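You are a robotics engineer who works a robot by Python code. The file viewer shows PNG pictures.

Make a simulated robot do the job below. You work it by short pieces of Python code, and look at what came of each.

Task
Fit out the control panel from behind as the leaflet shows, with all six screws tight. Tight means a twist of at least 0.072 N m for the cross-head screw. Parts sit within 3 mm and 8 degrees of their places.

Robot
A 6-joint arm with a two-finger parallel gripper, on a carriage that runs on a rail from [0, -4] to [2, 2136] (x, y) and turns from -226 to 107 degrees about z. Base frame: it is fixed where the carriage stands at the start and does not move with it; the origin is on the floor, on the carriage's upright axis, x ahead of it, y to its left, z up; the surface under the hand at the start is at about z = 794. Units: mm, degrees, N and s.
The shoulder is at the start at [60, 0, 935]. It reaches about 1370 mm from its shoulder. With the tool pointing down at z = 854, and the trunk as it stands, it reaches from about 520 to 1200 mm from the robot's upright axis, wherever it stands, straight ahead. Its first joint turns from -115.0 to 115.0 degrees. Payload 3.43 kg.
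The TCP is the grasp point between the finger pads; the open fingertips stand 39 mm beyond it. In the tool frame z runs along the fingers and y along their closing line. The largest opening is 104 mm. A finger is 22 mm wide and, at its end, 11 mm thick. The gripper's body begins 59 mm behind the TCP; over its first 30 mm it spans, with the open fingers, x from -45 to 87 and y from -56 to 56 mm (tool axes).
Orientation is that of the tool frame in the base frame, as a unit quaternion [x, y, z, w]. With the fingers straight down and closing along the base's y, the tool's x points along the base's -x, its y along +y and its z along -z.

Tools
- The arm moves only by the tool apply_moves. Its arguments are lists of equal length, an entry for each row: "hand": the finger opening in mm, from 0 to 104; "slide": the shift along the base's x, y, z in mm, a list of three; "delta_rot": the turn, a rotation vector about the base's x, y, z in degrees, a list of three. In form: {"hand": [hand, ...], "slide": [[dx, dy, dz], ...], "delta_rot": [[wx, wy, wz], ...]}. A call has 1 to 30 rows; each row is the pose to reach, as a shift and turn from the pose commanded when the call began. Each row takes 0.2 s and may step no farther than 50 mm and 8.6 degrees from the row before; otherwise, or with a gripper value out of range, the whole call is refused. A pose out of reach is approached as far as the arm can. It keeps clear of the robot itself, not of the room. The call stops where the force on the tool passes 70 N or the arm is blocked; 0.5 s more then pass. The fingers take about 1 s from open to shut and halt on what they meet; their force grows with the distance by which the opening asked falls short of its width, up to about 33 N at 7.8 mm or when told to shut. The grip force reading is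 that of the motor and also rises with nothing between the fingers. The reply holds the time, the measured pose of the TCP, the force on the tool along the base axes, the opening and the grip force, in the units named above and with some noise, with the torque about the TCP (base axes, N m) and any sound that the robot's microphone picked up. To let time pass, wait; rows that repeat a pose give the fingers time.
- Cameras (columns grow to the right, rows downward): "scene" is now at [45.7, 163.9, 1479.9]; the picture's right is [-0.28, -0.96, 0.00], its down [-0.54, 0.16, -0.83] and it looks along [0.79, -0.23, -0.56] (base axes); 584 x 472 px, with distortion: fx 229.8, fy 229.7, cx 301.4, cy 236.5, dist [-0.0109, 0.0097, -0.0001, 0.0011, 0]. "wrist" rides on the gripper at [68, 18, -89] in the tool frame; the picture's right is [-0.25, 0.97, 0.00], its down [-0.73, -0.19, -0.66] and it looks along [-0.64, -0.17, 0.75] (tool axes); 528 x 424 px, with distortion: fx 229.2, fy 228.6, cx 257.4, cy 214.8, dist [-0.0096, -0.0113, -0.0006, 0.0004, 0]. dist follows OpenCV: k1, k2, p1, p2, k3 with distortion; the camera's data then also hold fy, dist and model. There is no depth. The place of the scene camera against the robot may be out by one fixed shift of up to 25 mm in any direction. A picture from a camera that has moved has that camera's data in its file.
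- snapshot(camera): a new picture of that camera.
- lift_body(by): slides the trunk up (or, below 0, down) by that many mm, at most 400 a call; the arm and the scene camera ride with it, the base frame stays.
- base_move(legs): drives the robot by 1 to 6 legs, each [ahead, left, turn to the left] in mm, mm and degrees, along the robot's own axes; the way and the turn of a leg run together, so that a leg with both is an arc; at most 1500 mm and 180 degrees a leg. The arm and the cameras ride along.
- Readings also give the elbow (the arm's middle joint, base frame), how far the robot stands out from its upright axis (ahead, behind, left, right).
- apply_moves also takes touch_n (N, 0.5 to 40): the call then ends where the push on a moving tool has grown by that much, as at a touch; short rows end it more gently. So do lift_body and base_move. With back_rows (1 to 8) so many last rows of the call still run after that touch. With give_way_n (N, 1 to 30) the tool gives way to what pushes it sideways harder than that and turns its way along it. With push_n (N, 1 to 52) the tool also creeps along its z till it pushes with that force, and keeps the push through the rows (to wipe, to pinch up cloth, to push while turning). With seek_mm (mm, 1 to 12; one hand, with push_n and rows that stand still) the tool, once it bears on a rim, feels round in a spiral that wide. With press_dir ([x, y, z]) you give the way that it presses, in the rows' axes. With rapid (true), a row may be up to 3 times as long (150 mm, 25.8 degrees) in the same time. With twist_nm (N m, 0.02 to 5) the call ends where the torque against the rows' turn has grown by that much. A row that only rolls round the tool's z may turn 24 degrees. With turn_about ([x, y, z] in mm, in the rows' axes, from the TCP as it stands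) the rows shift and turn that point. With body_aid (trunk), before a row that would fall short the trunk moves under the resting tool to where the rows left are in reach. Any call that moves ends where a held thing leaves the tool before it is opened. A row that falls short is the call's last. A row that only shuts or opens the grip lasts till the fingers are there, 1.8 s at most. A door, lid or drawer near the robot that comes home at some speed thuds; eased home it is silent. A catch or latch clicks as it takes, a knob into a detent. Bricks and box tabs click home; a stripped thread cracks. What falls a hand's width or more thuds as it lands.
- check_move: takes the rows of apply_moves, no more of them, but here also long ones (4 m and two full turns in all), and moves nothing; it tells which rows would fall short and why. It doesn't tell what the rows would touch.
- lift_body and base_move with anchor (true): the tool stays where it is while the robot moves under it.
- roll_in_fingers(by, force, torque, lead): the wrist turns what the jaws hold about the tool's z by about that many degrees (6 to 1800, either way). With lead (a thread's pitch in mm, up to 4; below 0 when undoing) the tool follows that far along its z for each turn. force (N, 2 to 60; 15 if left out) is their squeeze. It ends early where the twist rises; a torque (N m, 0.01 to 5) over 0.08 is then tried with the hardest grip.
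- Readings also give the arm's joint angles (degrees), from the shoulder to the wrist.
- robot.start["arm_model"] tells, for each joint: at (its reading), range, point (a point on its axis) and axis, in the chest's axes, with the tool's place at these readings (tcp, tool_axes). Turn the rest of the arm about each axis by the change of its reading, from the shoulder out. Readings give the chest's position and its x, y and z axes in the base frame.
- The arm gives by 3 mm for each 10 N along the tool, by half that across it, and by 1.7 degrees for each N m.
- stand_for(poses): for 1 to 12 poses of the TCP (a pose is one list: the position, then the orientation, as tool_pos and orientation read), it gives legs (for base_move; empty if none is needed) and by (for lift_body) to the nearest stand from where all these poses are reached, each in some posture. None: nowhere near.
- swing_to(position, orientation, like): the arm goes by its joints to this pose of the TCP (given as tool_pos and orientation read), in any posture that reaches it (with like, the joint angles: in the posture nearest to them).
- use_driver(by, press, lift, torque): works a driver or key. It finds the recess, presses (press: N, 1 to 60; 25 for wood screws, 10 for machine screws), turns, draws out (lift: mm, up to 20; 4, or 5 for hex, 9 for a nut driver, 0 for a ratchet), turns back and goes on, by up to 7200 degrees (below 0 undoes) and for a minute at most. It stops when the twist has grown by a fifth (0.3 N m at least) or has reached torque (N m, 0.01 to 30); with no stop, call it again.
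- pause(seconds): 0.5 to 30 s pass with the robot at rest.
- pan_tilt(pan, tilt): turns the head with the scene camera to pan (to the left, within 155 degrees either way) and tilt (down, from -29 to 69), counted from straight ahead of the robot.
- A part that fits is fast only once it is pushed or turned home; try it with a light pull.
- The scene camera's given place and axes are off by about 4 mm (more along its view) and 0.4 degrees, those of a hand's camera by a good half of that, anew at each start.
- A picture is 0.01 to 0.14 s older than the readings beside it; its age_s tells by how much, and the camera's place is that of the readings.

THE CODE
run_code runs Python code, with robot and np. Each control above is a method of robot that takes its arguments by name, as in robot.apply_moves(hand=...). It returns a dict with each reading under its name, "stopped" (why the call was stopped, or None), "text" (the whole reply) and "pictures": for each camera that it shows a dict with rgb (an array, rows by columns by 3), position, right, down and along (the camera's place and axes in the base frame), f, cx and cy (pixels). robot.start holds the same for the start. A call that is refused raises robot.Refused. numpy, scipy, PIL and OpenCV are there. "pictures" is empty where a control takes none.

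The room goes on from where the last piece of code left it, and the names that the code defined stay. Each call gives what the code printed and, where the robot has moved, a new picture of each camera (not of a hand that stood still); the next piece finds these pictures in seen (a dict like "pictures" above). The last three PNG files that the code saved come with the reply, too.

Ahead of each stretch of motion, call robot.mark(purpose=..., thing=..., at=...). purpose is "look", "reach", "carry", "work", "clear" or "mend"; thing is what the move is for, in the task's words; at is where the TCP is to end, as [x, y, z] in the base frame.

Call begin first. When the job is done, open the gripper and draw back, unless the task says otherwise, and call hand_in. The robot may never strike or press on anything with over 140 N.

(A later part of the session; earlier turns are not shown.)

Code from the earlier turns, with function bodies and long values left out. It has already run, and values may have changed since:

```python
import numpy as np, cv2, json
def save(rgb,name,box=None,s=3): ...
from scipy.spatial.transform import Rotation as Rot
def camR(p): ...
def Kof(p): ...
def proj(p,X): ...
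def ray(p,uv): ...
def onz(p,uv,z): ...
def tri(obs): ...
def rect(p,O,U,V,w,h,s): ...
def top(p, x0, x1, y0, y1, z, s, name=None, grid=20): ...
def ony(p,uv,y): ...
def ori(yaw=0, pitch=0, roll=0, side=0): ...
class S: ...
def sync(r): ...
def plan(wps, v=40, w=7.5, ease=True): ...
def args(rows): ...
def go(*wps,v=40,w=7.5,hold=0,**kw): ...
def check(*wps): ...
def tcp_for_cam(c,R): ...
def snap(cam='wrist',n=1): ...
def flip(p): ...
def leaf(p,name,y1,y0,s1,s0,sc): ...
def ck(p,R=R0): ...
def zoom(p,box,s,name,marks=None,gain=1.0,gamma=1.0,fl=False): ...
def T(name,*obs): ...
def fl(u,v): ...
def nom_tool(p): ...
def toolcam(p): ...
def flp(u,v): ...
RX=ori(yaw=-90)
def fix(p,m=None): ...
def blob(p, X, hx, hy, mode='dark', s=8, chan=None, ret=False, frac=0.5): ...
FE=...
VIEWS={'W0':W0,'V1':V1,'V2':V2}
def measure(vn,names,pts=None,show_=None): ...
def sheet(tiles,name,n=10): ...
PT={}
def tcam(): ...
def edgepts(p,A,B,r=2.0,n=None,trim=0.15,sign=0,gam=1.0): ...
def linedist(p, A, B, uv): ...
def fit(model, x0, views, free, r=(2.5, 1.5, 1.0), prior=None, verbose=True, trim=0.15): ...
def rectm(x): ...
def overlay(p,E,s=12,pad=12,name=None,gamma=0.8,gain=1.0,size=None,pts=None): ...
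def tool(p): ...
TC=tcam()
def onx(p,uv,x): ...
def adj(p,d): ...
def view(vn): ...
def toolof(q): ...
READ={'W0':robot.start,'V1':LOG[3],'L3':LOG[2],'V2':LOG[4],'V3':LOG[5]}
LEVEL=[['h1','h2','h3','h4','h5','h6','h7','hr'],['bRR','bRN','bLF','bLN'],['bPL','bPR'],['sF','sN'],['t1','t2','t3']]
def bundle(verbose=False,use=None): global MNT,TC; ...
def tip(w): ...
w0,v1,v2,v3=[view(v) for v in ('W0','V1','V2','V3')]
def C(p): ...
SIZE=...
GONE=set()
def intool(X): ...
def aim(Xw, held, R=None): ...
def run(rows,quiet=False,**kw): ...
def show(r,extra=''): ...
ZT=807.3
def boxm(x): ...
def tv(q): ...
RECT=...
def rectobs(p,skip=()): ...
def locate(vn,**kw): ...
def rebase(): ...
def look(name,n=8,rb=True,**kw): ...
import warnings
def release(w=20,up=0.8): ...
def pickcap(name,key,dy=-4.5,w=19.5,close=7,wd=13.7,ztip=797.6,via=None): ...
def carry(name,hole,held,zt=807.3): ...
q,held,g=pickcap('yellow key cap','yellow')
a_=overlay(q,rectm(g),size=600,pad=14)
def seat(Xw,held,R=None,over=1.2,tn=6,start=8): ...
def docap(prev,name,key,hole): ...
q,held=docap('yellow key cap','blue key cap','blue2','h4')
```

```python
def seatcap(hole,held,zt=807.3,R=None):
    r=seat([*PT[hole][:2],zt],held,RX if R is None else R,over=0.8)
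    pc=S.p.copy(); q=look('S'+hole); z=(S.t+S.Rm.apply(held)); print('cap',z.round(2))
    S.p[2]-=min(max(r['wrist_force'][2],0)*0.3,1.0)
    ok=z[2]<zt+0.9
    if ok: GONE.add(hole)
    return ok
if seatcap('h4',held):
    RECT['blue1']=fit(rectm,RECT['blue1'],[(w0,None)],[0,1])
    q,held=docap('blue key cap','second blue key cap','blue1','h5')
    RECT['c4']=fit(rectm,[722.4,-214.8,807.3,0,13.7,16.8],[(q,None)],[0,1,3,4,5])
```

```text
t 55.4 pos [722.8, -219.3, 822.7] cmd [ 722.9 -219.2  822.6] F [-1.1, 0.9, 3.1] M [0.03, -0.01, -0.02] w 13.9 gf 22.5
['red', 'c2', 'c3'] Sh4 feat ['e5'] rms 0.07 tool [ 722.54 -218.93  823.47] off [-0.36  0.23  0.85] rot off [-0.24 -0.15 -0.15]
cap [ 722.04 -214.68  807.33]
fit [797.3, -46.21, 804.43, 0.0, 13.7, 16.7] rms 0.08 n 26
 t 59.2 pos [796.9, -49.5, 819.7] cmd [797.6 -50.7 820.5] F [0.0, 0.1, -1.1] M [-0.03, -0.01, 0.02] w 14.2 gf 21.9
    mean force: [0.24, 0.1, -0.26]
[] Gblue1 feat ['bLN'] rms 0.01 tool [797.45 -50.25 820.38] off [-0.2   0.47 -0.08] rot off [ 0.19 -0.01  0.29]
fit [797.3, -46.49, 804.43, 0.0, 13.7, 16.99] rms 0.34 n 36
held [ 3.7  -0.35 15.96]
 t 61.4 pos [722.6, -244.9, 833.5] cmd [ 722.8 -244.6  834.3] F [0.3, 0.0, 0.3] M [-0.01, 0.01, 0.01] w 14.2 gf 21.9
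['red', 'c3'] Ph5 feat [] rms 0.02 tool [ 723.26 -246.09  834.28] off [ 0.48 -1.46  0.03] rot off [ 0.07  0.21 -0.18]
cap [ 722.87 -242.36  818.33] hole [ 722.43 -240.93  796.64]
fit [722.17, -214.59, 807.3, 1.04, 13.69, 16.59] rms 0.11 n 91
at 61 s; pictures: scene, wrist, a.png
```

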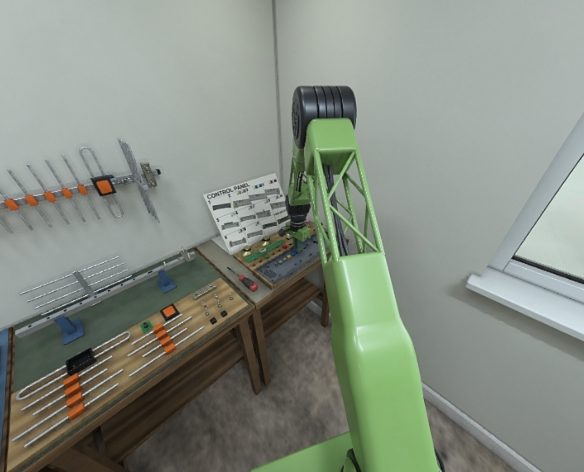

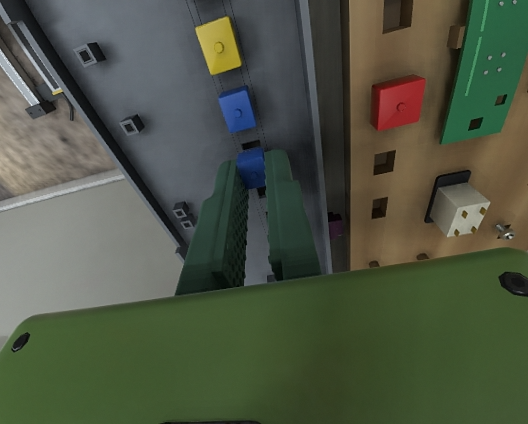

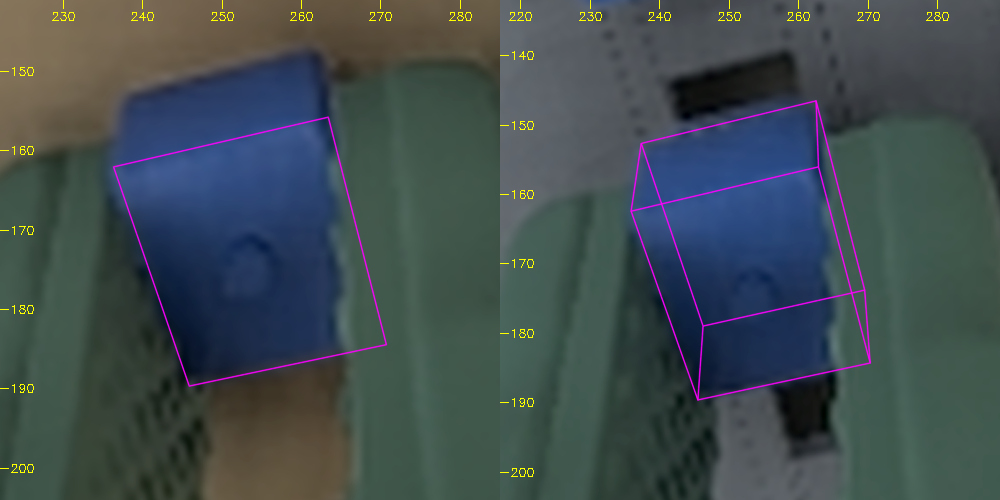

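```python
SIZE['e7']=(11.3,14.4); LEVEL[4].append('e7')
if seatcap('h5',held):
    q,held=docap('second blue key cap','green key cap','green','h6')
    RECT['c5']=fit(rectm,[722.4,-240.9,807.3,0,13.7,16.8],[(q,None)],[0,1,3,4,5])
```

```text
t 63.1 pos [722.0, -244.1, 821.9] cmd [ 723.  -244.6  822.5] F [-2.5, -2.3, 3.7] M [-0.04, 0.1, 0.03] w 14.2 gf 21.9
['red', 'c3', 'c4'] Sh5 feat ['e7'] rms 0.04 tool [ 722.34 -244.34  822.93] off [-0.64  0.29  0.47] rot off [-0.31 -0.15 -0.19]
cap [ 721.84 -240.72  806.95]
 t 67.0 pos [798.5, -124.9, 818.9] cmd [ 797.9 -125.   820.5] F [0.3, -0.3, -0.2] M [-0.03, 0.02, 0.0] w 13.8 gf 23.1
    mean force: [0.06, -0.03, 0.06]
['c2'] Ggreen feat ['bLF', 'bPL', 'e2'] rms 0.14 tool [ 798.43 -124.6   820.24] off [ 0.55  0.39 -0.22] rot off [ 0.37 -0.01  0.2 ]
fit [797.54, -120.62, 804.43, 0.92, 13.59, 16.76] rms 0.23 n 36
held [ 3.88 -0.35 15.84]
 t 69.1 pos [722.5, -270.7, 834.6] cmd [ 722.8 -270.8  834.1] F [-0.4, -0.9, -0.2] M [0.0, -0.03, 0.02] w 13.8 gf 22.8
['red', 'c4'] Ph6 feat ['sN', 't3', 'e7'] rms 0.11 tool [ 722.83 -271.23  835.12] off [-0.   -0.43  0.98] rot off [-0.27 -0.16  0.27]
cap [ 722.51 -267.43  819.27] hole [ 722.48 -266.92  796.62]
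fit [722.1, -240.6, 807.3, 1.07, 13.67, 16.54] rms 0.15 n 88
at 69 s; pictures: scene, wrist, a.png
```

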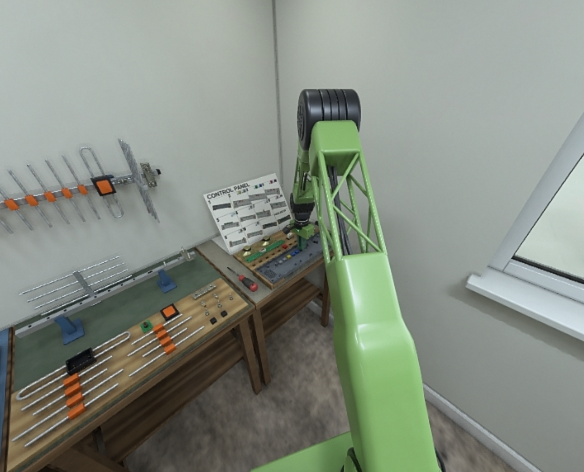

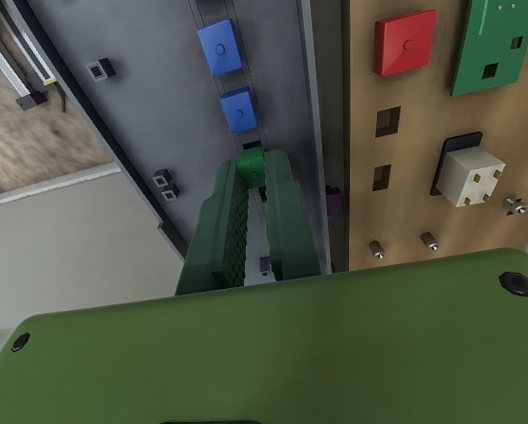

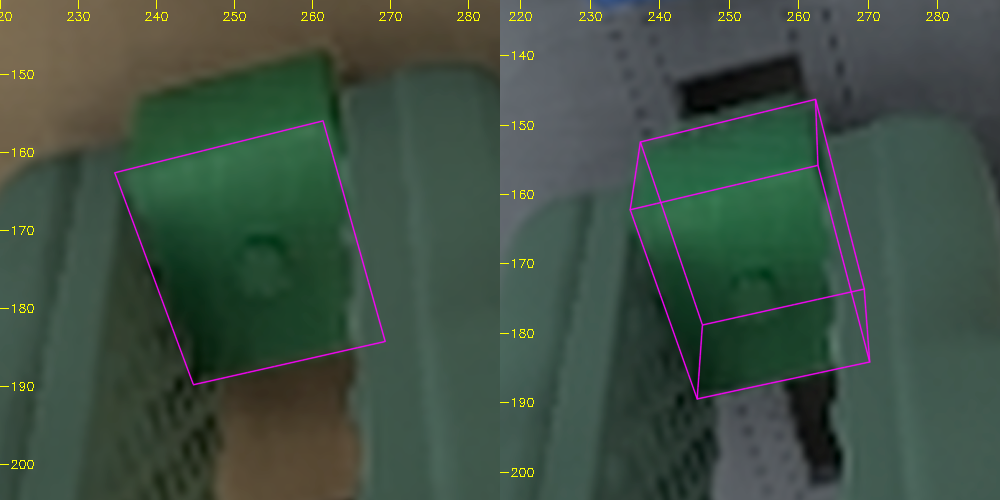

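```python
ok=seatcap('h6',held); print(ok)
v1,v2,v3,gy=[view(v) for v in ('V1','V2','V3','Gyellow')]
ph6=view('Ph6'); sh6=view('Sh6')
def linem(x):  # a line along y at x,z
    return [(np.array([x[0],x[2],x[1]]),np.array([x[0],x[3],x[1]]))]
def show_line(ps,x): return [overlay(p,linem(x),size=400,pad=20,gamma=0.6) for p in ps]
wo=fit(linem,[757.5,814.5,-325,-345],[(v1,None),(v2,None),(ph6,None)],[0,1],r=(2.5,1,1))
te=fit(linem,[777,793.7,-335,-350],[(v1,None),(v2,None),(ph6,None)],[0,1],r=(2,1,1))
sheet(show_line((v1,v2,ph6),wo)+show_line((v1,v2,ph6),te),'a.png',3)
sheet([zoom(p,(c[0]-25,c[1]-25,c[0]+25,c[1]+25),10,None,gamma=0.55,gain=1.3) for p in (v2,gy,ph6,sh6,v1,v3) for c in [np.round(proj(p,[765,-319,790])[0])]],'b.png',3)
```

```text
t 70.8 pos [723.4, -271.7, 822.6] cmd [ 723.  -270.8  822.3] F [-0.1, -0.5, 2.7] M [0.05, -0.01, 0.01] w 13.8 gf 22.8
['red', 'c4', 'c5'] Sh6 feat ['e7'] rms 0.09 tool [ 722.65 -270.64  823.25] off [-0.38  0.16  0.91] rot off [ 0.14  0.19 -0.29]
cap [ 722.07 -266.72  807.43]
True
fit [759.19, 809.53, -325.0, -345.0] rms 0.12 n 43
fit [777.61, 794.24, -335.0, -350.0] rms 0.16 n 29
at 71 s; pictures: scene, wrist, a.png, b.png
```

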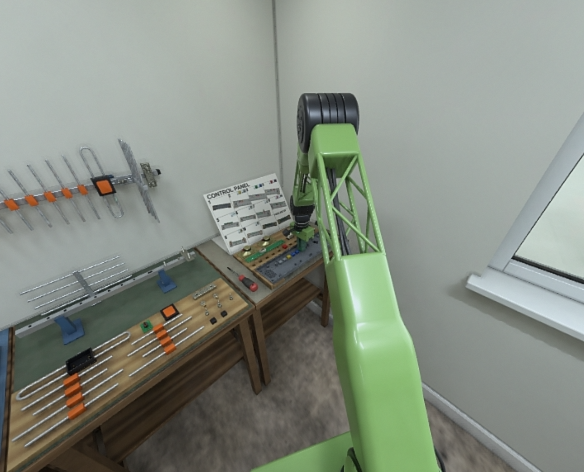

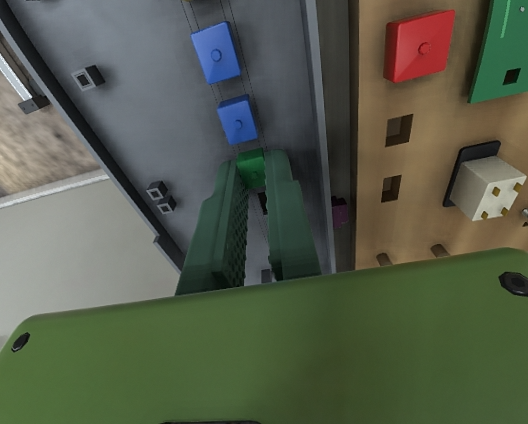

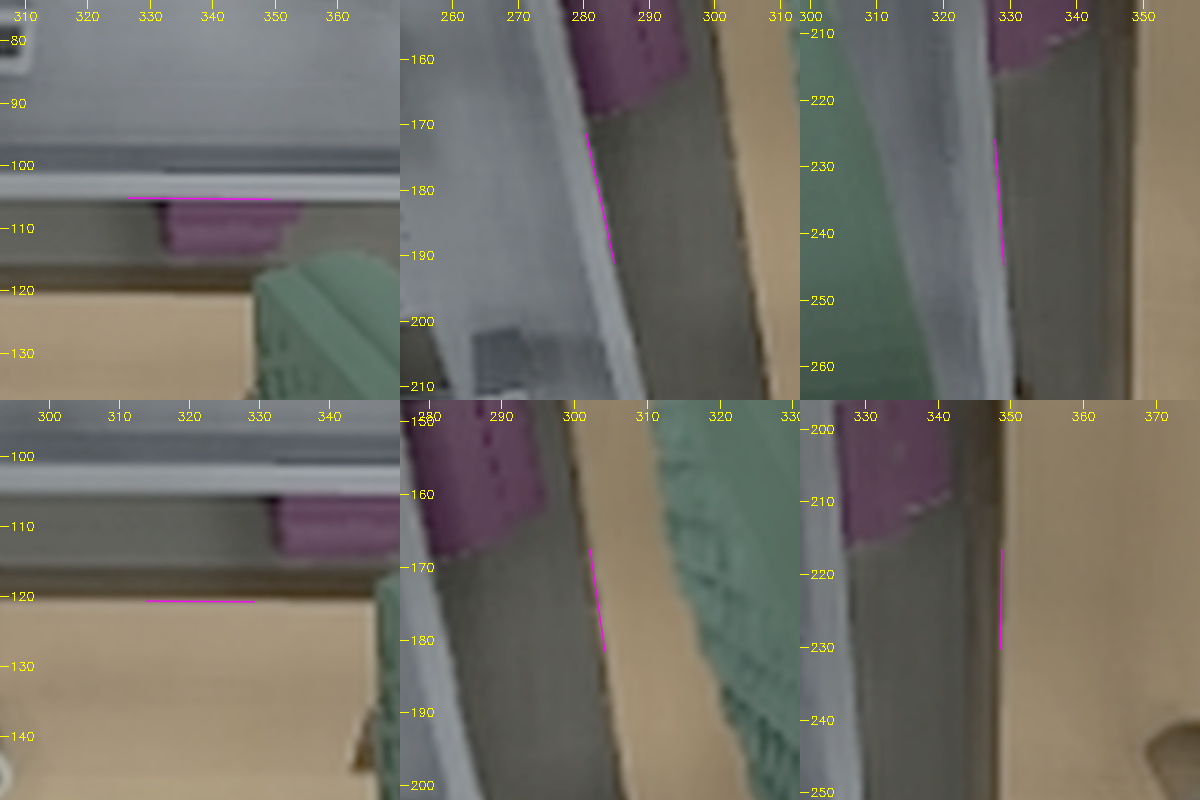

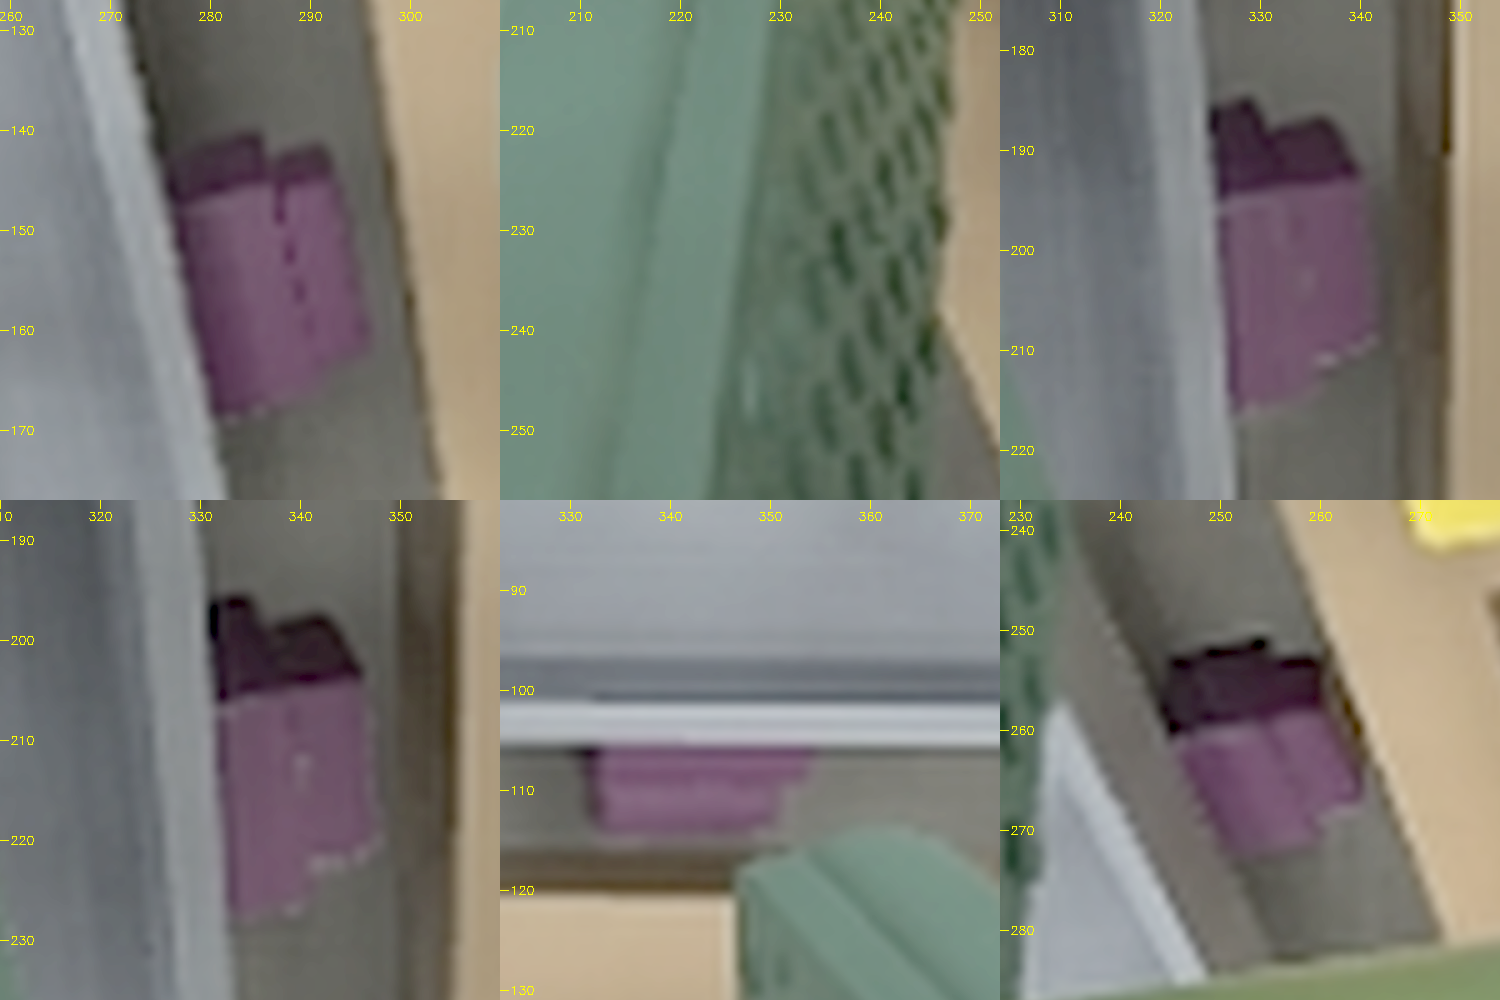

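```python
def L(x,z,y0,y1): return (np.array([x,y0,z]),np.array([x,y1,z]))
# wall top outer edge along its length, with the panel's floor level known
for y0,y1,vs in ((-325,-345,(v1,v2,ph6,sh6,w0)),(-280,-305,(v1,v2,ph6,sh6,w0)),(-230,-270,(v1,v2,ph6,sh6,w0))):
    fit(linem,[759,810,y0,y1],[(p,None) for p in vs],[0,1],r=(1.2,1,1))
fit(linem,[756.3,811,-280,-305],[(p,None) for p in (v1,v2,ph6,sh6)],[0,1],r=(1.2,1,1))
fit(linem,[777.5,793.7,-280,-305],[(p,None) for p in (v1,v2,ph6,sh6)][1:],[0,1],r=(1.2,1,1))
for z in (780,782): print('tray foot',onz(v1,[(320,116.3)],z).round(2),onz(ph6,[(343.3,200)],z).round(2),onz(sh6,[(349.5,210)],z).round(2))
def purple(x):
    xs,yc,zt,Ls,Lb,Wb,Ws,Hb,Hs=x  # shoulder x, centre y, table z, stem length, body length, widths, heights
    zc=zt+Hb/2; P=lambda a,b,c:np.array([a,b,c])
    return [(P(xs+Ls,yc+Ws/2,zc+Hs/2),P(xs+Ls,yc-Ws/2,zc+Hs/2)), #0 stem end top
            (P(xs+1,yc-Ws/2,zc+Hs/2),P(xs+Ls,yc-Ws/2,zc+Hs/2)),   #1 stem right top
            (P(xs+1,yc+Ws/2,zc+Hs/2),P(xs+Ls,yc+Ws/2,zc+Hs/2)),   #2 stem left top
            (P(xs+1,yc+Ws/2,zc-Hs/2),P(xs+Ls,yc+Ws/2,zc-Hs/2)),   #3 stem left bottom
            (P(xs-5,yc-Wb/2,zt+Hb),P(xs,yc-Wb/2,zt+Hb)),          #4 body right top
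            (P(xs-5,yc+Wb/2,zt+Hb),P(xs,yc+Wb/2,zt+Hb)),          #5 body left top
            (P(xs-4,yc+Wb/2,zt),P(xs,yc+Wb/2,zt)),                #6 body left bottom
            (P(xs,yc+Wb/2,zt),P(xs,yc+Wb/2,zt+4)),                #7 shoulder left
            (P(xs,yc+Wb/2,zt+Hb),P(xs,yc-Wb/2,zt+Hb)),            #8 shoulder top
            (P(xs-Lb,yc+Wb/2,zt+Hb),P(xs-Lb,yc-Wb/2,zt+Hb))]
x0=[767.5,-319,781,5,10.7,20.6,16.6,11.7,7.7]
xp=fit(purple,x0,[(v2,[0,1,2,3,4,5,6,7]),(ph6,[0,1,2,3,4,5,6,7]),(sh6,[0,1,2,3,4,5,6,7]),(v3,[1,2,3,4,5,6,7]),(v1,[0,2])],[0,1,2,3,5,6,7,8],r=(2,1.2,1),trim=0.2)
sheet([overlay(p,purple(xp),size=500,pad=8,gamma=0.55,gain=1.3) for p in (v2,ph6,sh6,v3,v1,w0)],'a.png',3)
```

```text
fit [759.18, 809.6, -325.0, -345.0] rms 0.1 n 63
fit [759.22, 808.5, -280.0, -305.0] rms 0.16 n 99
fit [758.94, 809.07, -230.0, -270.0] rms 0.17 n 225
fit [755.68, 810.47, -280.0, -305.0] rms 0.09 n 91
fit [777.7, 793.89, -280.0, -305.0] rms 0.09 n 71
tray foot [[ 778.07 -340.97  780.  ]] [[ 777.62 -330.26  780.  ]] [[ 777.56 -329.7   780.  ]]
tray foot [[ 777.43 -341.51  782.  ]] [[ 777.07 -328.53  782.  ]] [[ 776.98 -327.83  782.  ]]
fit [767.55, -317.54, 784.39, 4.74, 10.7, 22.39, 16.52, 11.7, 7.68] rms 0.38 n 80
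at 71 s; pictures: a.png
```

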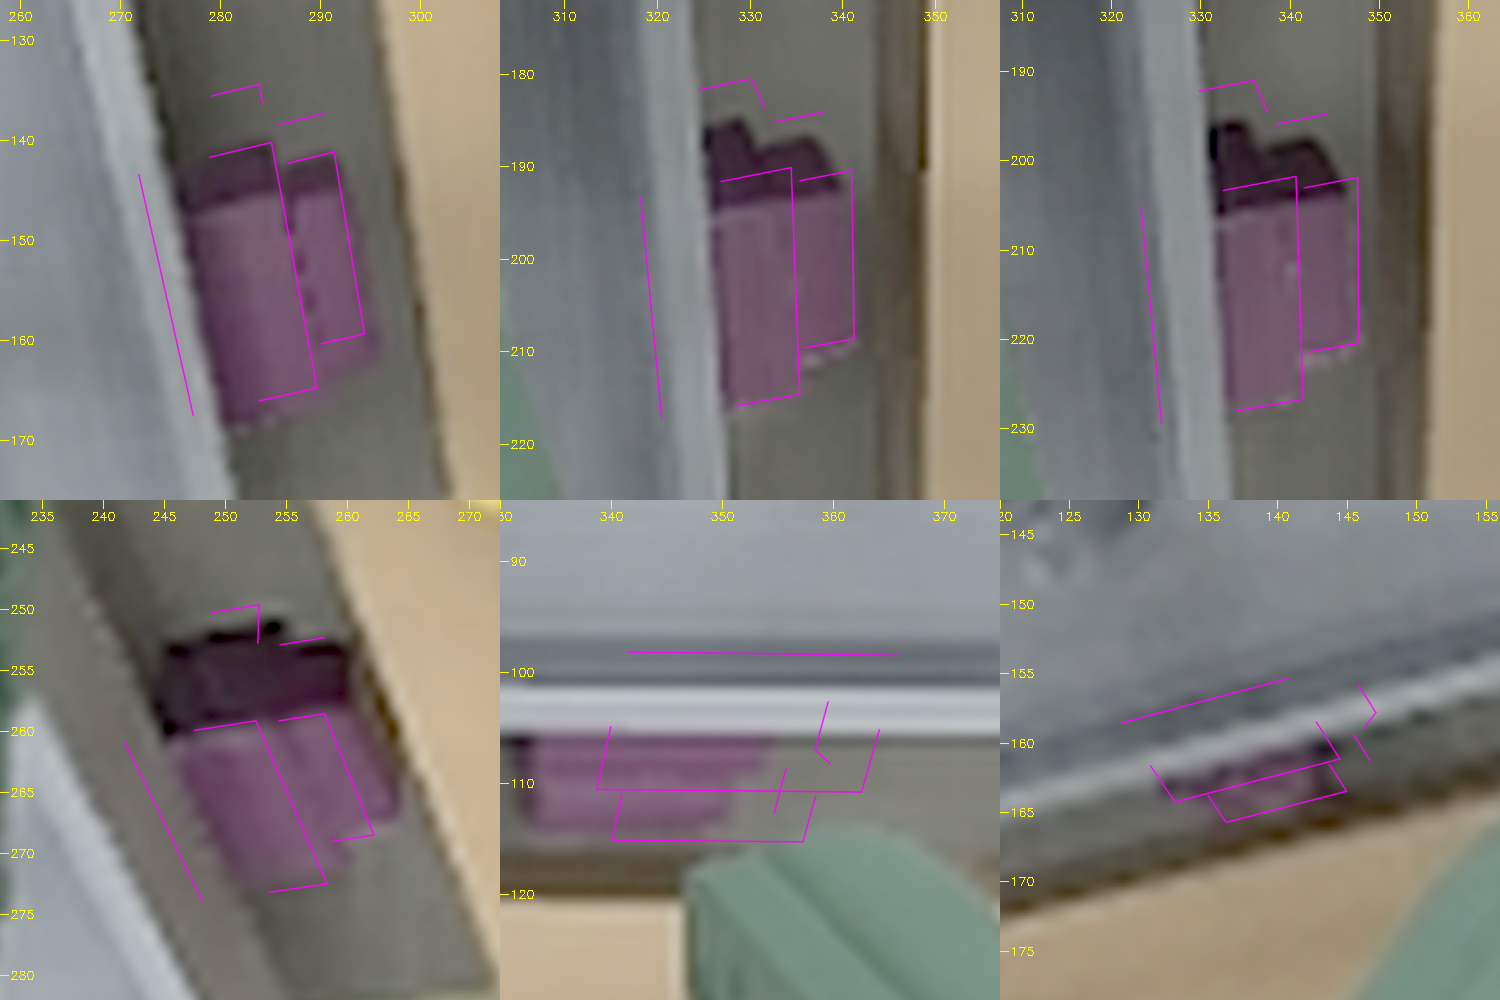

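```python
def T(name,*obs):
    X,e=tri(obs); print(name,np.round(X,1),'err',np.round(np.abs(e).max(),1)); return X
T('stem TR',(v2,(296,162.3)),(ph6,(341.8,209.6)),(sh6,(347.7,221.3)),(v3,(264.2,267)),(v1,(333,114.3)))
T('stem TL',(v2,(292.3,144.8)),(ph6,(340,193)),(sh6,(346.3,203.8)),(v3,(260.3,257.8)),(v1,(351,114)))
T('body TR',(v2,(291,165.8)),(ph6,(335.3,214.6)),(sh6,(341.3,226.7)),(v3,(260.3,271)))
T('body BL',(v2,(284.8,139.8)),(ph6,(329.3,184.6)),(sh6,(334.7,195.3)),(v3,(254.7,250.5)))
x0=[769,-323.5,780,4.7,10.7,20.6,16.6,11.7,7.7]
xp=fit(purple,x0,[(v2,[0,1,2,3,4,5,6,7]),(ph6,[0,1,2,3,4,5,6,7]),(sh6,[0,1,2,3,4,5,6,7]),(v3,[1,2,3,4,5,6,7]),(v1,[0,2])],[0,1,2,3,5,6,7,8],r=(2,1.2,1),trim=0.2)
sheet([overlay(p,purple(xp),size=500,pad=8,gamma=0.55,gain=1.3) for p in (v2,ph6,sh6,v3,v1,w0)],'a.png',3)
```

```text
stem TR [ 773.5 -331.2  789.3] err 0.7
stem TL [ 772.7 -314.3  789.9] err 0.5
body TR [ 768.5 -332.7  792. ] err 0.4
body BL [ 767.6 -313.   780.1] err 0.2
fit [767.82, -323.16, 780.4, 5.92, 10.7, 20.66, 17.21, 11.0, 7.63] rms 0.33 n 132
at 71 s; pictures: a.png
```

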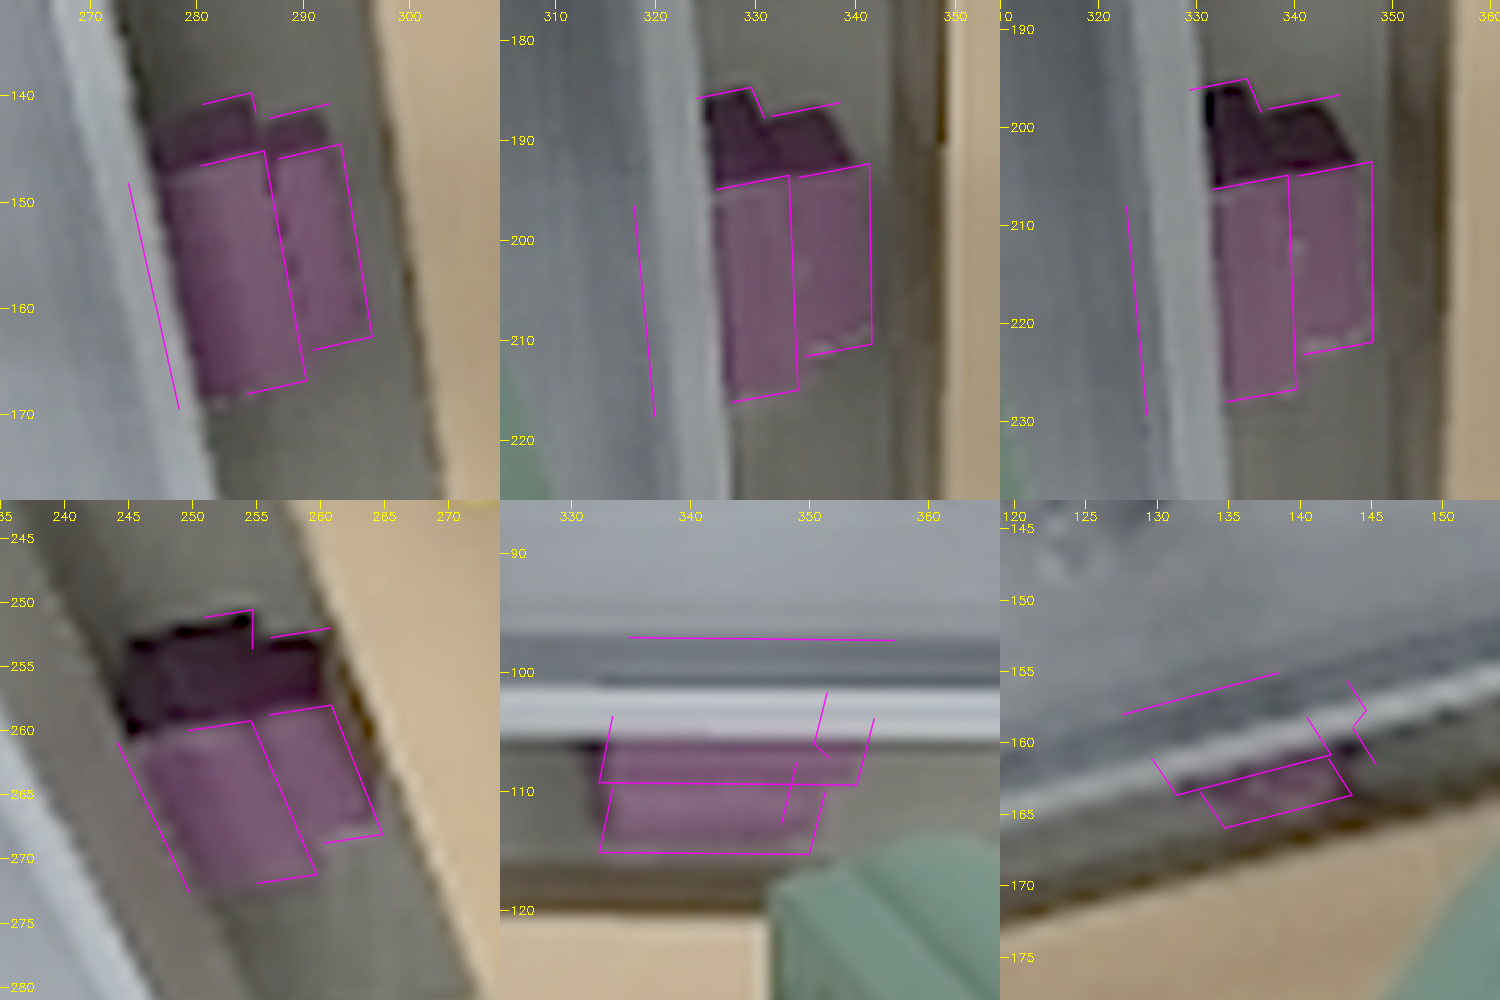

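```python
RY=ori(yaw=-180)
robot.mark(purpose='clear',thing='green key cap',at=[float(S.p[0]),float(S.p[1]),848])
release(up=1.2)
c=RECT['red']; e=np.array([c[0]-2,c[1]-0.35,797.6+tip(19.6)])
robot.mark(purpose='reach',thing='red key cap',at=[float(x) for x in e])
p=S.p.copy()
check((e+[0,0,30],RY,27),(e,RY,27))
go((p+[0,0,12],None,None,12),(p+[3,2,27],None,None),(e+[-3,-2,32],RY,27),(e+[0,0,12],RY,27,20),(e,RY,27,6),v=45,w=8.4)
r=go((None,None,13))
del RECT['red']
q=look('Gred')
g=fit(rectm,c,[(q,[0,2])],[0,4]); held=intool(g[:3]); print(held)
overlay(q,rectm(g),size=600,pad=14,name='a.png')
```

```text
every row is in reach
 t 75.2 pos [795.6, -231.1, 820.9] cmd [ 795.8 -232.1  821.5] F [0.0, 1.2, -0.2] M [-0.01, -0.02, -0.02] w 26.7 gf 0.1
 t 75.9 pos [795.7, -231.0, 820.9] cmd [ 795.8 -232.1  821.5] F [0.0, 0.5, -0.8] M [-0.04, -0.04, -0.04] w 20.0 gf 26.1
    mean force: [0.24, 0.01, 0.11]
[] Gred feat ['h7', 'bLF', 'bPL', 'bPR', 'sF', 'e2', 'e7'] rms 0.09 tool [ 795.86 -231.63  821.34] off [ 0.09  0.49 -0.2 ] rot off [-0.03  0.1  -0.03]
fit [797.31, -231.77, 804.52, 0.57, 19.62, 19.72] rms 0.07 n 50
[ 1.47901658  0.1311843  16.81906278]
at 76 s; pictures: scene, wrist, a.png
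```

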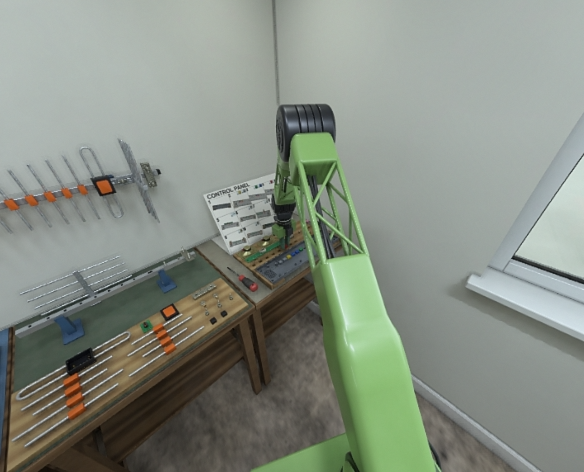

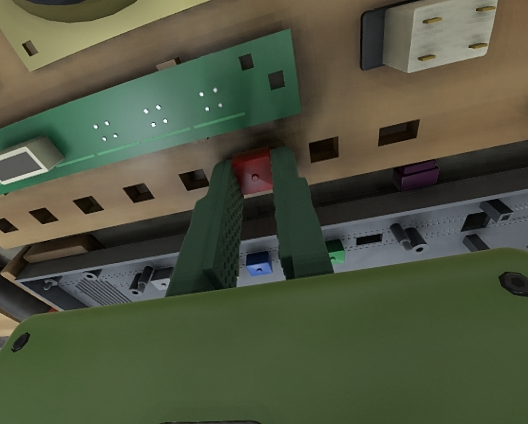

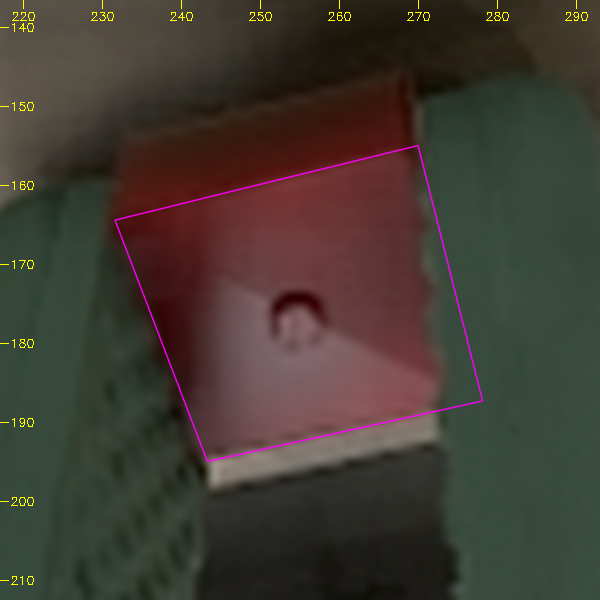

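```python
held[1]=-0.35
def carry(name,hole,held,zt=807.3,R=RX,zc=857.):
    e=aim([*PT[hole][:2],zt],held,R)
    robot.mark(purpose='carry',thing=name,at=[float(x) for x in e])
    p=S.p.copy(); z=np.array([0,0,zc])
    go((p+[0,0,10],None,None,10),(p*[1,1,0]+(e-p)*[.05,.05,0]+z-[0,0,3],None,None),(e*[1,1,0]-(e-p)*[.05,.05,0]+z,R,None),(e+[0,0,11],R,None,15),v=45)
    q=look('P'+hole); print('cap',(S.t+S.Rm.apply(held)).round(2),'hole',PT[hole].round(2)); return q
q=carry('red key cap','hr',held,R=RY,zc=860.)
BOXR=RY.inv()
overlay(tv(q),boxm([*held,0,0,0,19.6,19.6,10.7]),size=700,pad=22,name='a.png')
```

```text
t 78.0 pos [721.2, -365.0, 834.7] cmd [ 721.  -365.5  835.1] F [0.0, -0.5, 0.9] M [0.0, -0.01, 0.0] w 20.0 gf 25.7
['c4', 'c5'] Phr feat ['bRR', 'bRN', 'bPR', 'sF', 'sN'] rms 0.15 tool [ 720.57 -366.21  834.  ] off [-0.46 -0.74 -1.12] rot off [-0.2   0.18  0.02]
cap [ 722.   -365.92  817.18] hole [ 722.51 -365.12  796.66]
at 78 s; pictures: scene, wrist, a.png
```

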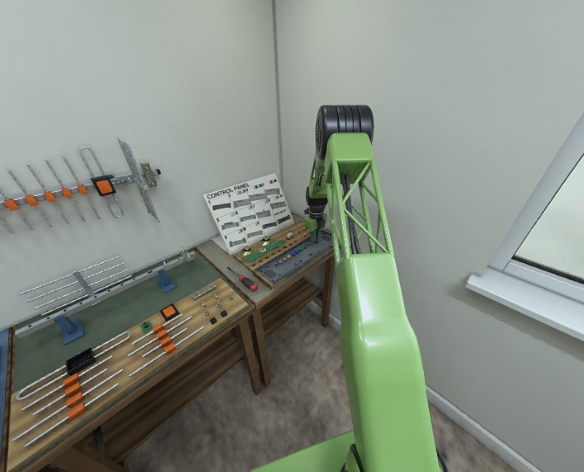

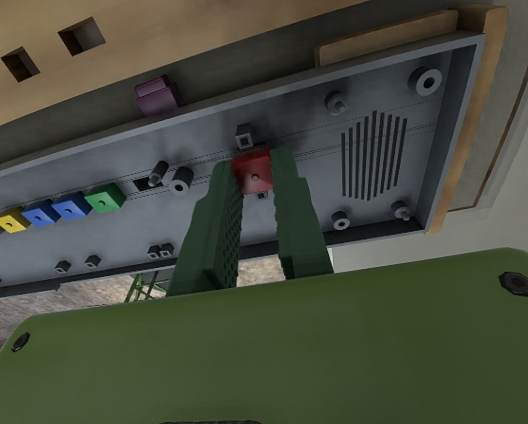

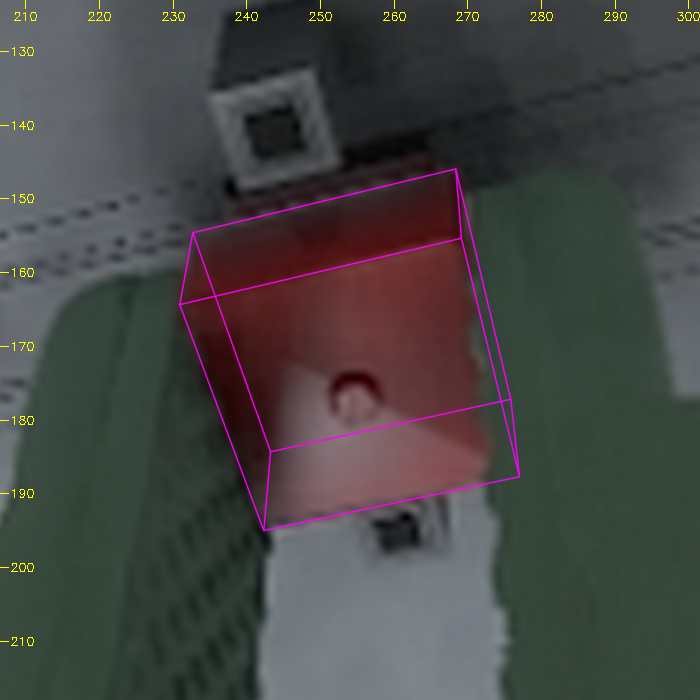

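```python
import time
ok=seatcap('hr',held,R=RY); print(ok)
t0=time.time()
bundle(True,use=['W0','V1','V2','V3','L3','G1','A1','Gyellow','Gred','Phr','Shr','Ph6','Gblue2'])
print(time.time()-t0)
def lean(a): return Rot.from_euler('y',-a,degrees=True)*RY   # a>0: fingers point toward +x
print(lean(18).apply([0,0,1]))
check(([762,-323,830],lean(18),28),([690,-130,830],lean(18),28),([672,-130,815],lean(60),28),([690,-130,830],lean(-30),28))
```

```text
 t 79.6 pos [721.5, -364.8, 824.1] cmd [ 721.  -365.5  823.3] F [-0.4, 0.3, 0.0] M [0.01, 0.0, 0.0] w 20.0 gf 25.8
['c4', 'c5'] Shr feat ['h7', 'bRR', 'bRN', 'bPR', 'sF', 'sN'] rms 0.28 tool [ 720.9  -365.26  823.86] off [-0.13  0.21  0.54] rot off [ 0.16 -0.12  0.01]
cap [ 722.42 -364.86  807.04]
True
mount [-5.874 -0.726  2.966  0.018  0.069 -0.255] +- [0.271 0.256 0.296 0.041 0.045 0.105] rms px 0.073 max 0.41
A1 [ 0.36  0.55  0.02 -0.07  0.04 -0.01] tool [ 729.96 -137.17  867.52] [-0.0039 -0.0035 -1.    ]
G1 [ 0.63  0.22 -0.14 -0.03  0.04 -0.03] tool [ 797.96 -199.77  819.06] [-0.0034 -0.0021 -1.    ]
Gblue2 [ 0.24  0.41  0.35  0.05 -0.01 -0.01] tool [ 798.63 -162.16  820.72] [ 4.0e-04  3.3e-03 -1.0e+00]
Gred [ 0.31  1.51 -0.59 -0.05 -0.02 -0.09] tool [ 795.84 -231.38  821.42] [-0.0019 -0.0011 -1.    ]
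Gyellow [ 0.47  0.02 -0.29  0.08  0.1  -0.03] tool [ 798.77 -272.85  820.15] [ 0.004  -0.0015 -1.    ]
L3 [-0.12  0.27 -0.2   0.03  0.01  0.06] tool [ 950.79 -305.28  930.82] [ 0.6038 -0.0024 -0.7972]
Ph6 [ 0.54 -0.68 -0.15 -0.06  0.03  0.08] tool [ 722.7  -271.14  834.94] [ 0.0033 -0.0067 -1.    ]
Phr [-0.57  0.29 -0.55 -0.    0.11  0.  ] tool [ 720.89 -366.06  834.19] [-0.0027 -0.0018 -1.    ]
Shr [-0.21  0.17 -1.62 -0.22  0.02  0.14] tool [ 721.14 -365.01  823.91] [ 0.003   0.0021 -1.    ]
V1 [ 0.36  0.38  0.61 -0.02 -0.15 -0.12] tool [ 765.58 -405.45  934.3 ] [ 0.0043  0.002  -1.    ]
V2 [-0.71  0.42 -0.28 -0.02  0.04  0.01] tool [ 748.15 -291.21  884.94] [-0.0015 -0.0015 -1.    ]
V3 [ 0.86 -0.39 -1.37 -0.04  0.09 -0.01] tool [ 798.85 -200.96  845.74] [-0.0045 -0.0019 -1.    ]
W0 [-0.42 -0.21 -0.8   0.03 -0.01 -0.01] tool [ 702.48  -99.23 1050.01] [ 2.e-04  3.e-04 -1.e+00]
h1 [ 722.29 -136.94  796.89] 3
h2 [ 722.32 -162.89  796.91] 4
h3 [ 722.4  -188.93  796.93] 5
h4 [ 722.43 -215.01  796.89] 6
h5 [ 722.49 -240.96  796.94] 6
h6 [ 722.55 -266.93  796.91] 4
h7 [ 722.72 -294.8   797.04] 6
hr [ 722.62 -365.02  796.95] 3
bRR [ 743.02 -452.02  805.  ] 5
bRN [ 662.9  -412.19  804.98] 4
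bLF [742.3  -81.84 804.97] 4
bLN [662.01 -42.03 804.98] 1
bPR [ 722.7  -321.06  811.95] 7
bPL [ 722.3  -112.88  811.98] 5
sF [ 739.83 -365.06  812.17] 6
sN [ 705.97 -365.09  812.2 ] 6
t1 [ 897.86 -275.58  794.03] 7
t2 [ 897.98 -307.69  793.96] 6
t3 [ 897.89 -362.33  794.04] 2
e7 [ 797.59 -268.72  794.01] 2
e2 [797.26 -83.84 794.01] 1
1.5168774127960205
[ 0.30901699  0.         -0.95105652]
every row is in reach
at 80 s; pictures: scene, wrist
```

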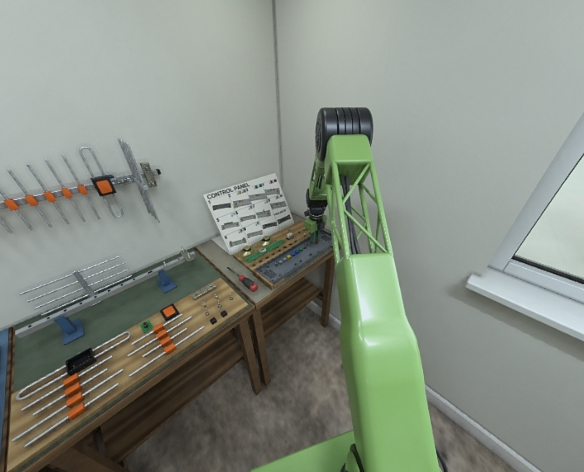

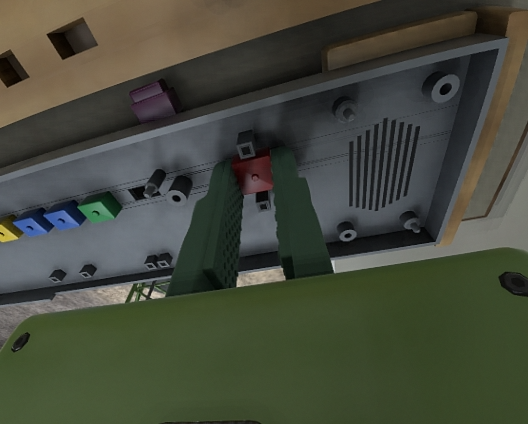

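```python
V=lambda *n:[view(k) for k in n]
w0,v1,v2,v3,ph6,gr,phr,shr,qa=V('W0','V1','V2','V3','Ph6','Gred','Phr','Shr','A1')
ZF=796.93; ZTR=794.0
RECT['c1']=fit(rectm,RECT['c1']+[0,-.3,.3,0,0,0],[(qa,None),(view('Gblue2'),None)],[0,1,3])
RECT['c4']=fit(rectm,RECT['c4'],[(ph6,None),(phr,None),(shr,None)],range(6))
RECT['c5']=fit(rectm,RECT['c5'],[(ph6,None),(phr,None),(shr,None)],range(6))
RECT['c6']=fit(rectm,[722.2,-266.8,807.5,0,13.7,16.7],[(phr,None),(shr,None)],[0,1,3,4,5])
RECT['c2']=fit(rectm,RECT['c2']+[0,-.2,.3,0,0,0],[(view('Gblue2'),None)],[0,1,3])
RECT['c3']=RECT['c3']+[0,-.15,.3,0,0,0]
wo=fit(linem,[759,810,-340,-360],[(p,None) for p in (v1,v2,ph6,phr,shr,w0)],[0,1],r=(1.5,1,1))
wi=fit(linem,[756,810,-340,-360],[(p,None) for p in (v1,v2,ph6,phr,shr)],[0,1],r=(1.5,1,1))
te=fit(linem,[777.6,794,-300,-350],[(p,None) for p in (v2,ph6,phr,shr,gr)],[0,1],r=(1.5,1,1))
sheet([overlay(p,linem(wo)+linem(wi)+linem(te)+purple(xp),size=750,pad=12,gamma=0.55,gain=1.2) for p in (phr,gr)],'a.png',2)
```

```text
fit [721.76, -136.89, 807.6, 0.61, 13.7, 16.75] rms 0.16 n 135
fit [722.26, -214.76, 807.55, 0.61, 13.47, 16.39] rms 0.26 n 226
fit [722.16, -240.65, 807.56, 0.91, 13.63, 16.5] rms 0.22 n 208
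fit [722.2, -266.58, 807.5, 0.34, 13.58, 16.65] rms 0.23 n 126
fit [722.5, -162.68, 807.6, 0.37, 13.77, 16.7] rms 0.08 n 67
fit [758.92, 811.62, -340.0, -360.0] rms 0.17 n 107
fit [755.81, 811.29, -340.0, -360.0] rms 0.11 n 99
fit [777.6, 794.0, -300.0, -350.0] rms 0.24 n 281
at 80 s; pictures: a.png
```

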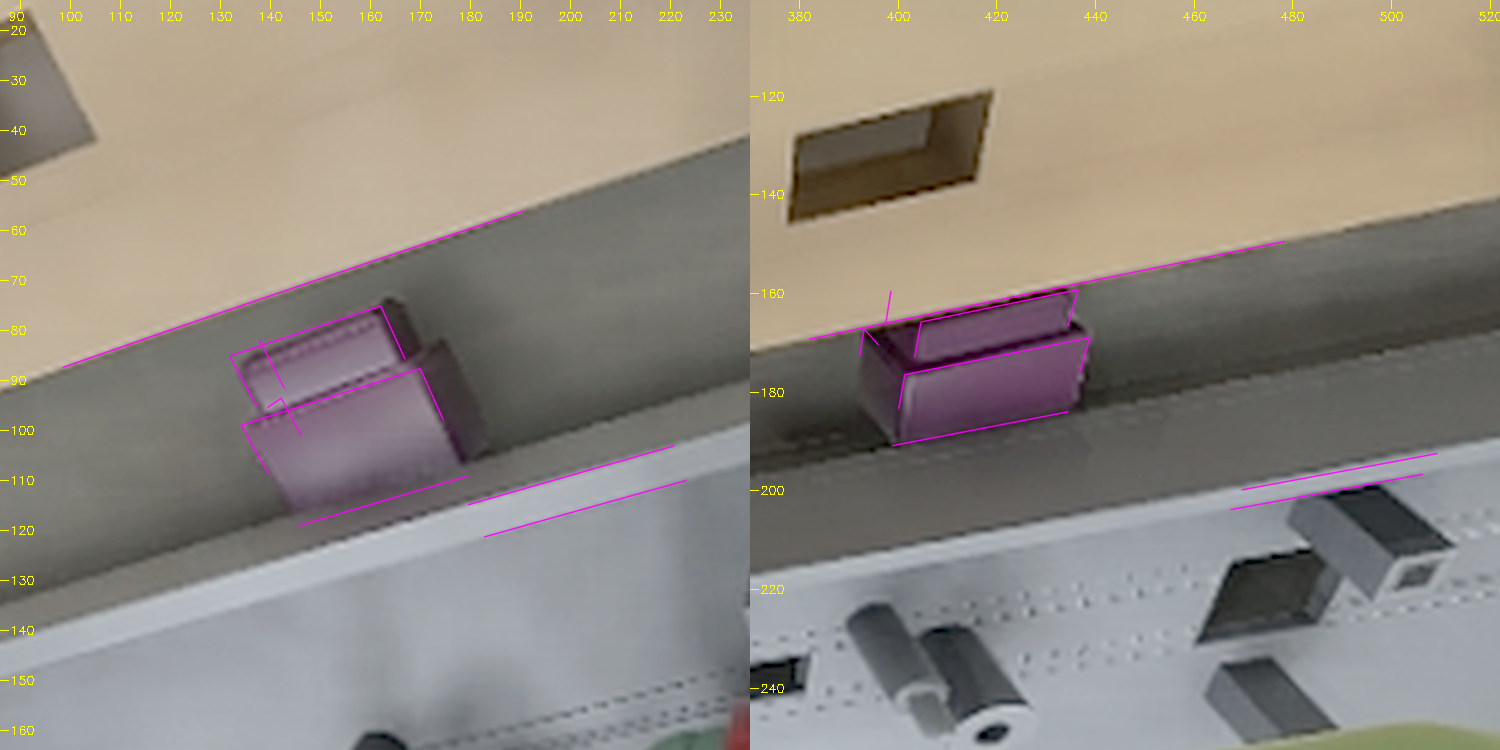

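```python
xp=fit(purple,xp,[(v2,[0,3,4,6,7]),(ph6,[0,3,4,6,7]),(phr,[0,1,2,4,5,8]),(shr,[0,1,2,4,5,8]),(gr,[0,1,2,4,5,8])],[0,1,2,3,5,6,7,8],r=(1.5,1,1),trim=0.2)
robot.mark(purpose='clear',thing='red key cap',at=[float(S.p[0]),float(S.p[1]),850])
release(26,up=1.2)
R18=lean(18)
def cornerA(w): return np.array([-11,-0.35,tip(w)])
e=aim([766.3,-323.1,797],cornerA(26),R18)
robot.mark(purpose='reach',thing='purple key cap',at=[float(x) for x in e])
p=S.p.copy()
go((p+[0,0,12],None,None,12),(p+[2,2,26],None,None),(e+[0,0,28],R18,26),(e+[0,0,10],R18,26,20),(e,R18,26,6),v=40)
q=look('X1'); print('corner',(S.t+S.Rm.apply(cornerA(26))).round(2))
zoom(q,(190,100,330,220),9,'a.png',gamma=0.6,marks=proj(TC,[[a,b-0.35,tip(26)] for a in (-11,11) for b in (-14,14)]))
```

```text
fit [768.44, -323.04, 779.99, 4.91, 10.7, 20.07, 16.35, 11.8, 8.05] rms 0.37 n 200
 t 82.3 pos [769.0, -322.8, 824.5] cmd [ 769.  -323.5  824.3] F [-0.4, -0.2, 0.1] M [0.04, 0.0, 0.0] w 26.0 gf 0.0
['c1', 'c2', 'c3', 'c4'] X1 feat ['bRR', 'bPR', 'sF', 'e5', 'e7'] rms 0.15 tool [ 769.27 -323.68  824.89] off [ 0.26 -0.23  0.61] rot off [-0.06 -0.21  0.03]
corner [ 766.66 -323.36  797.6 ]
at 82 s; pictures: scene, wrist, a.png
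```

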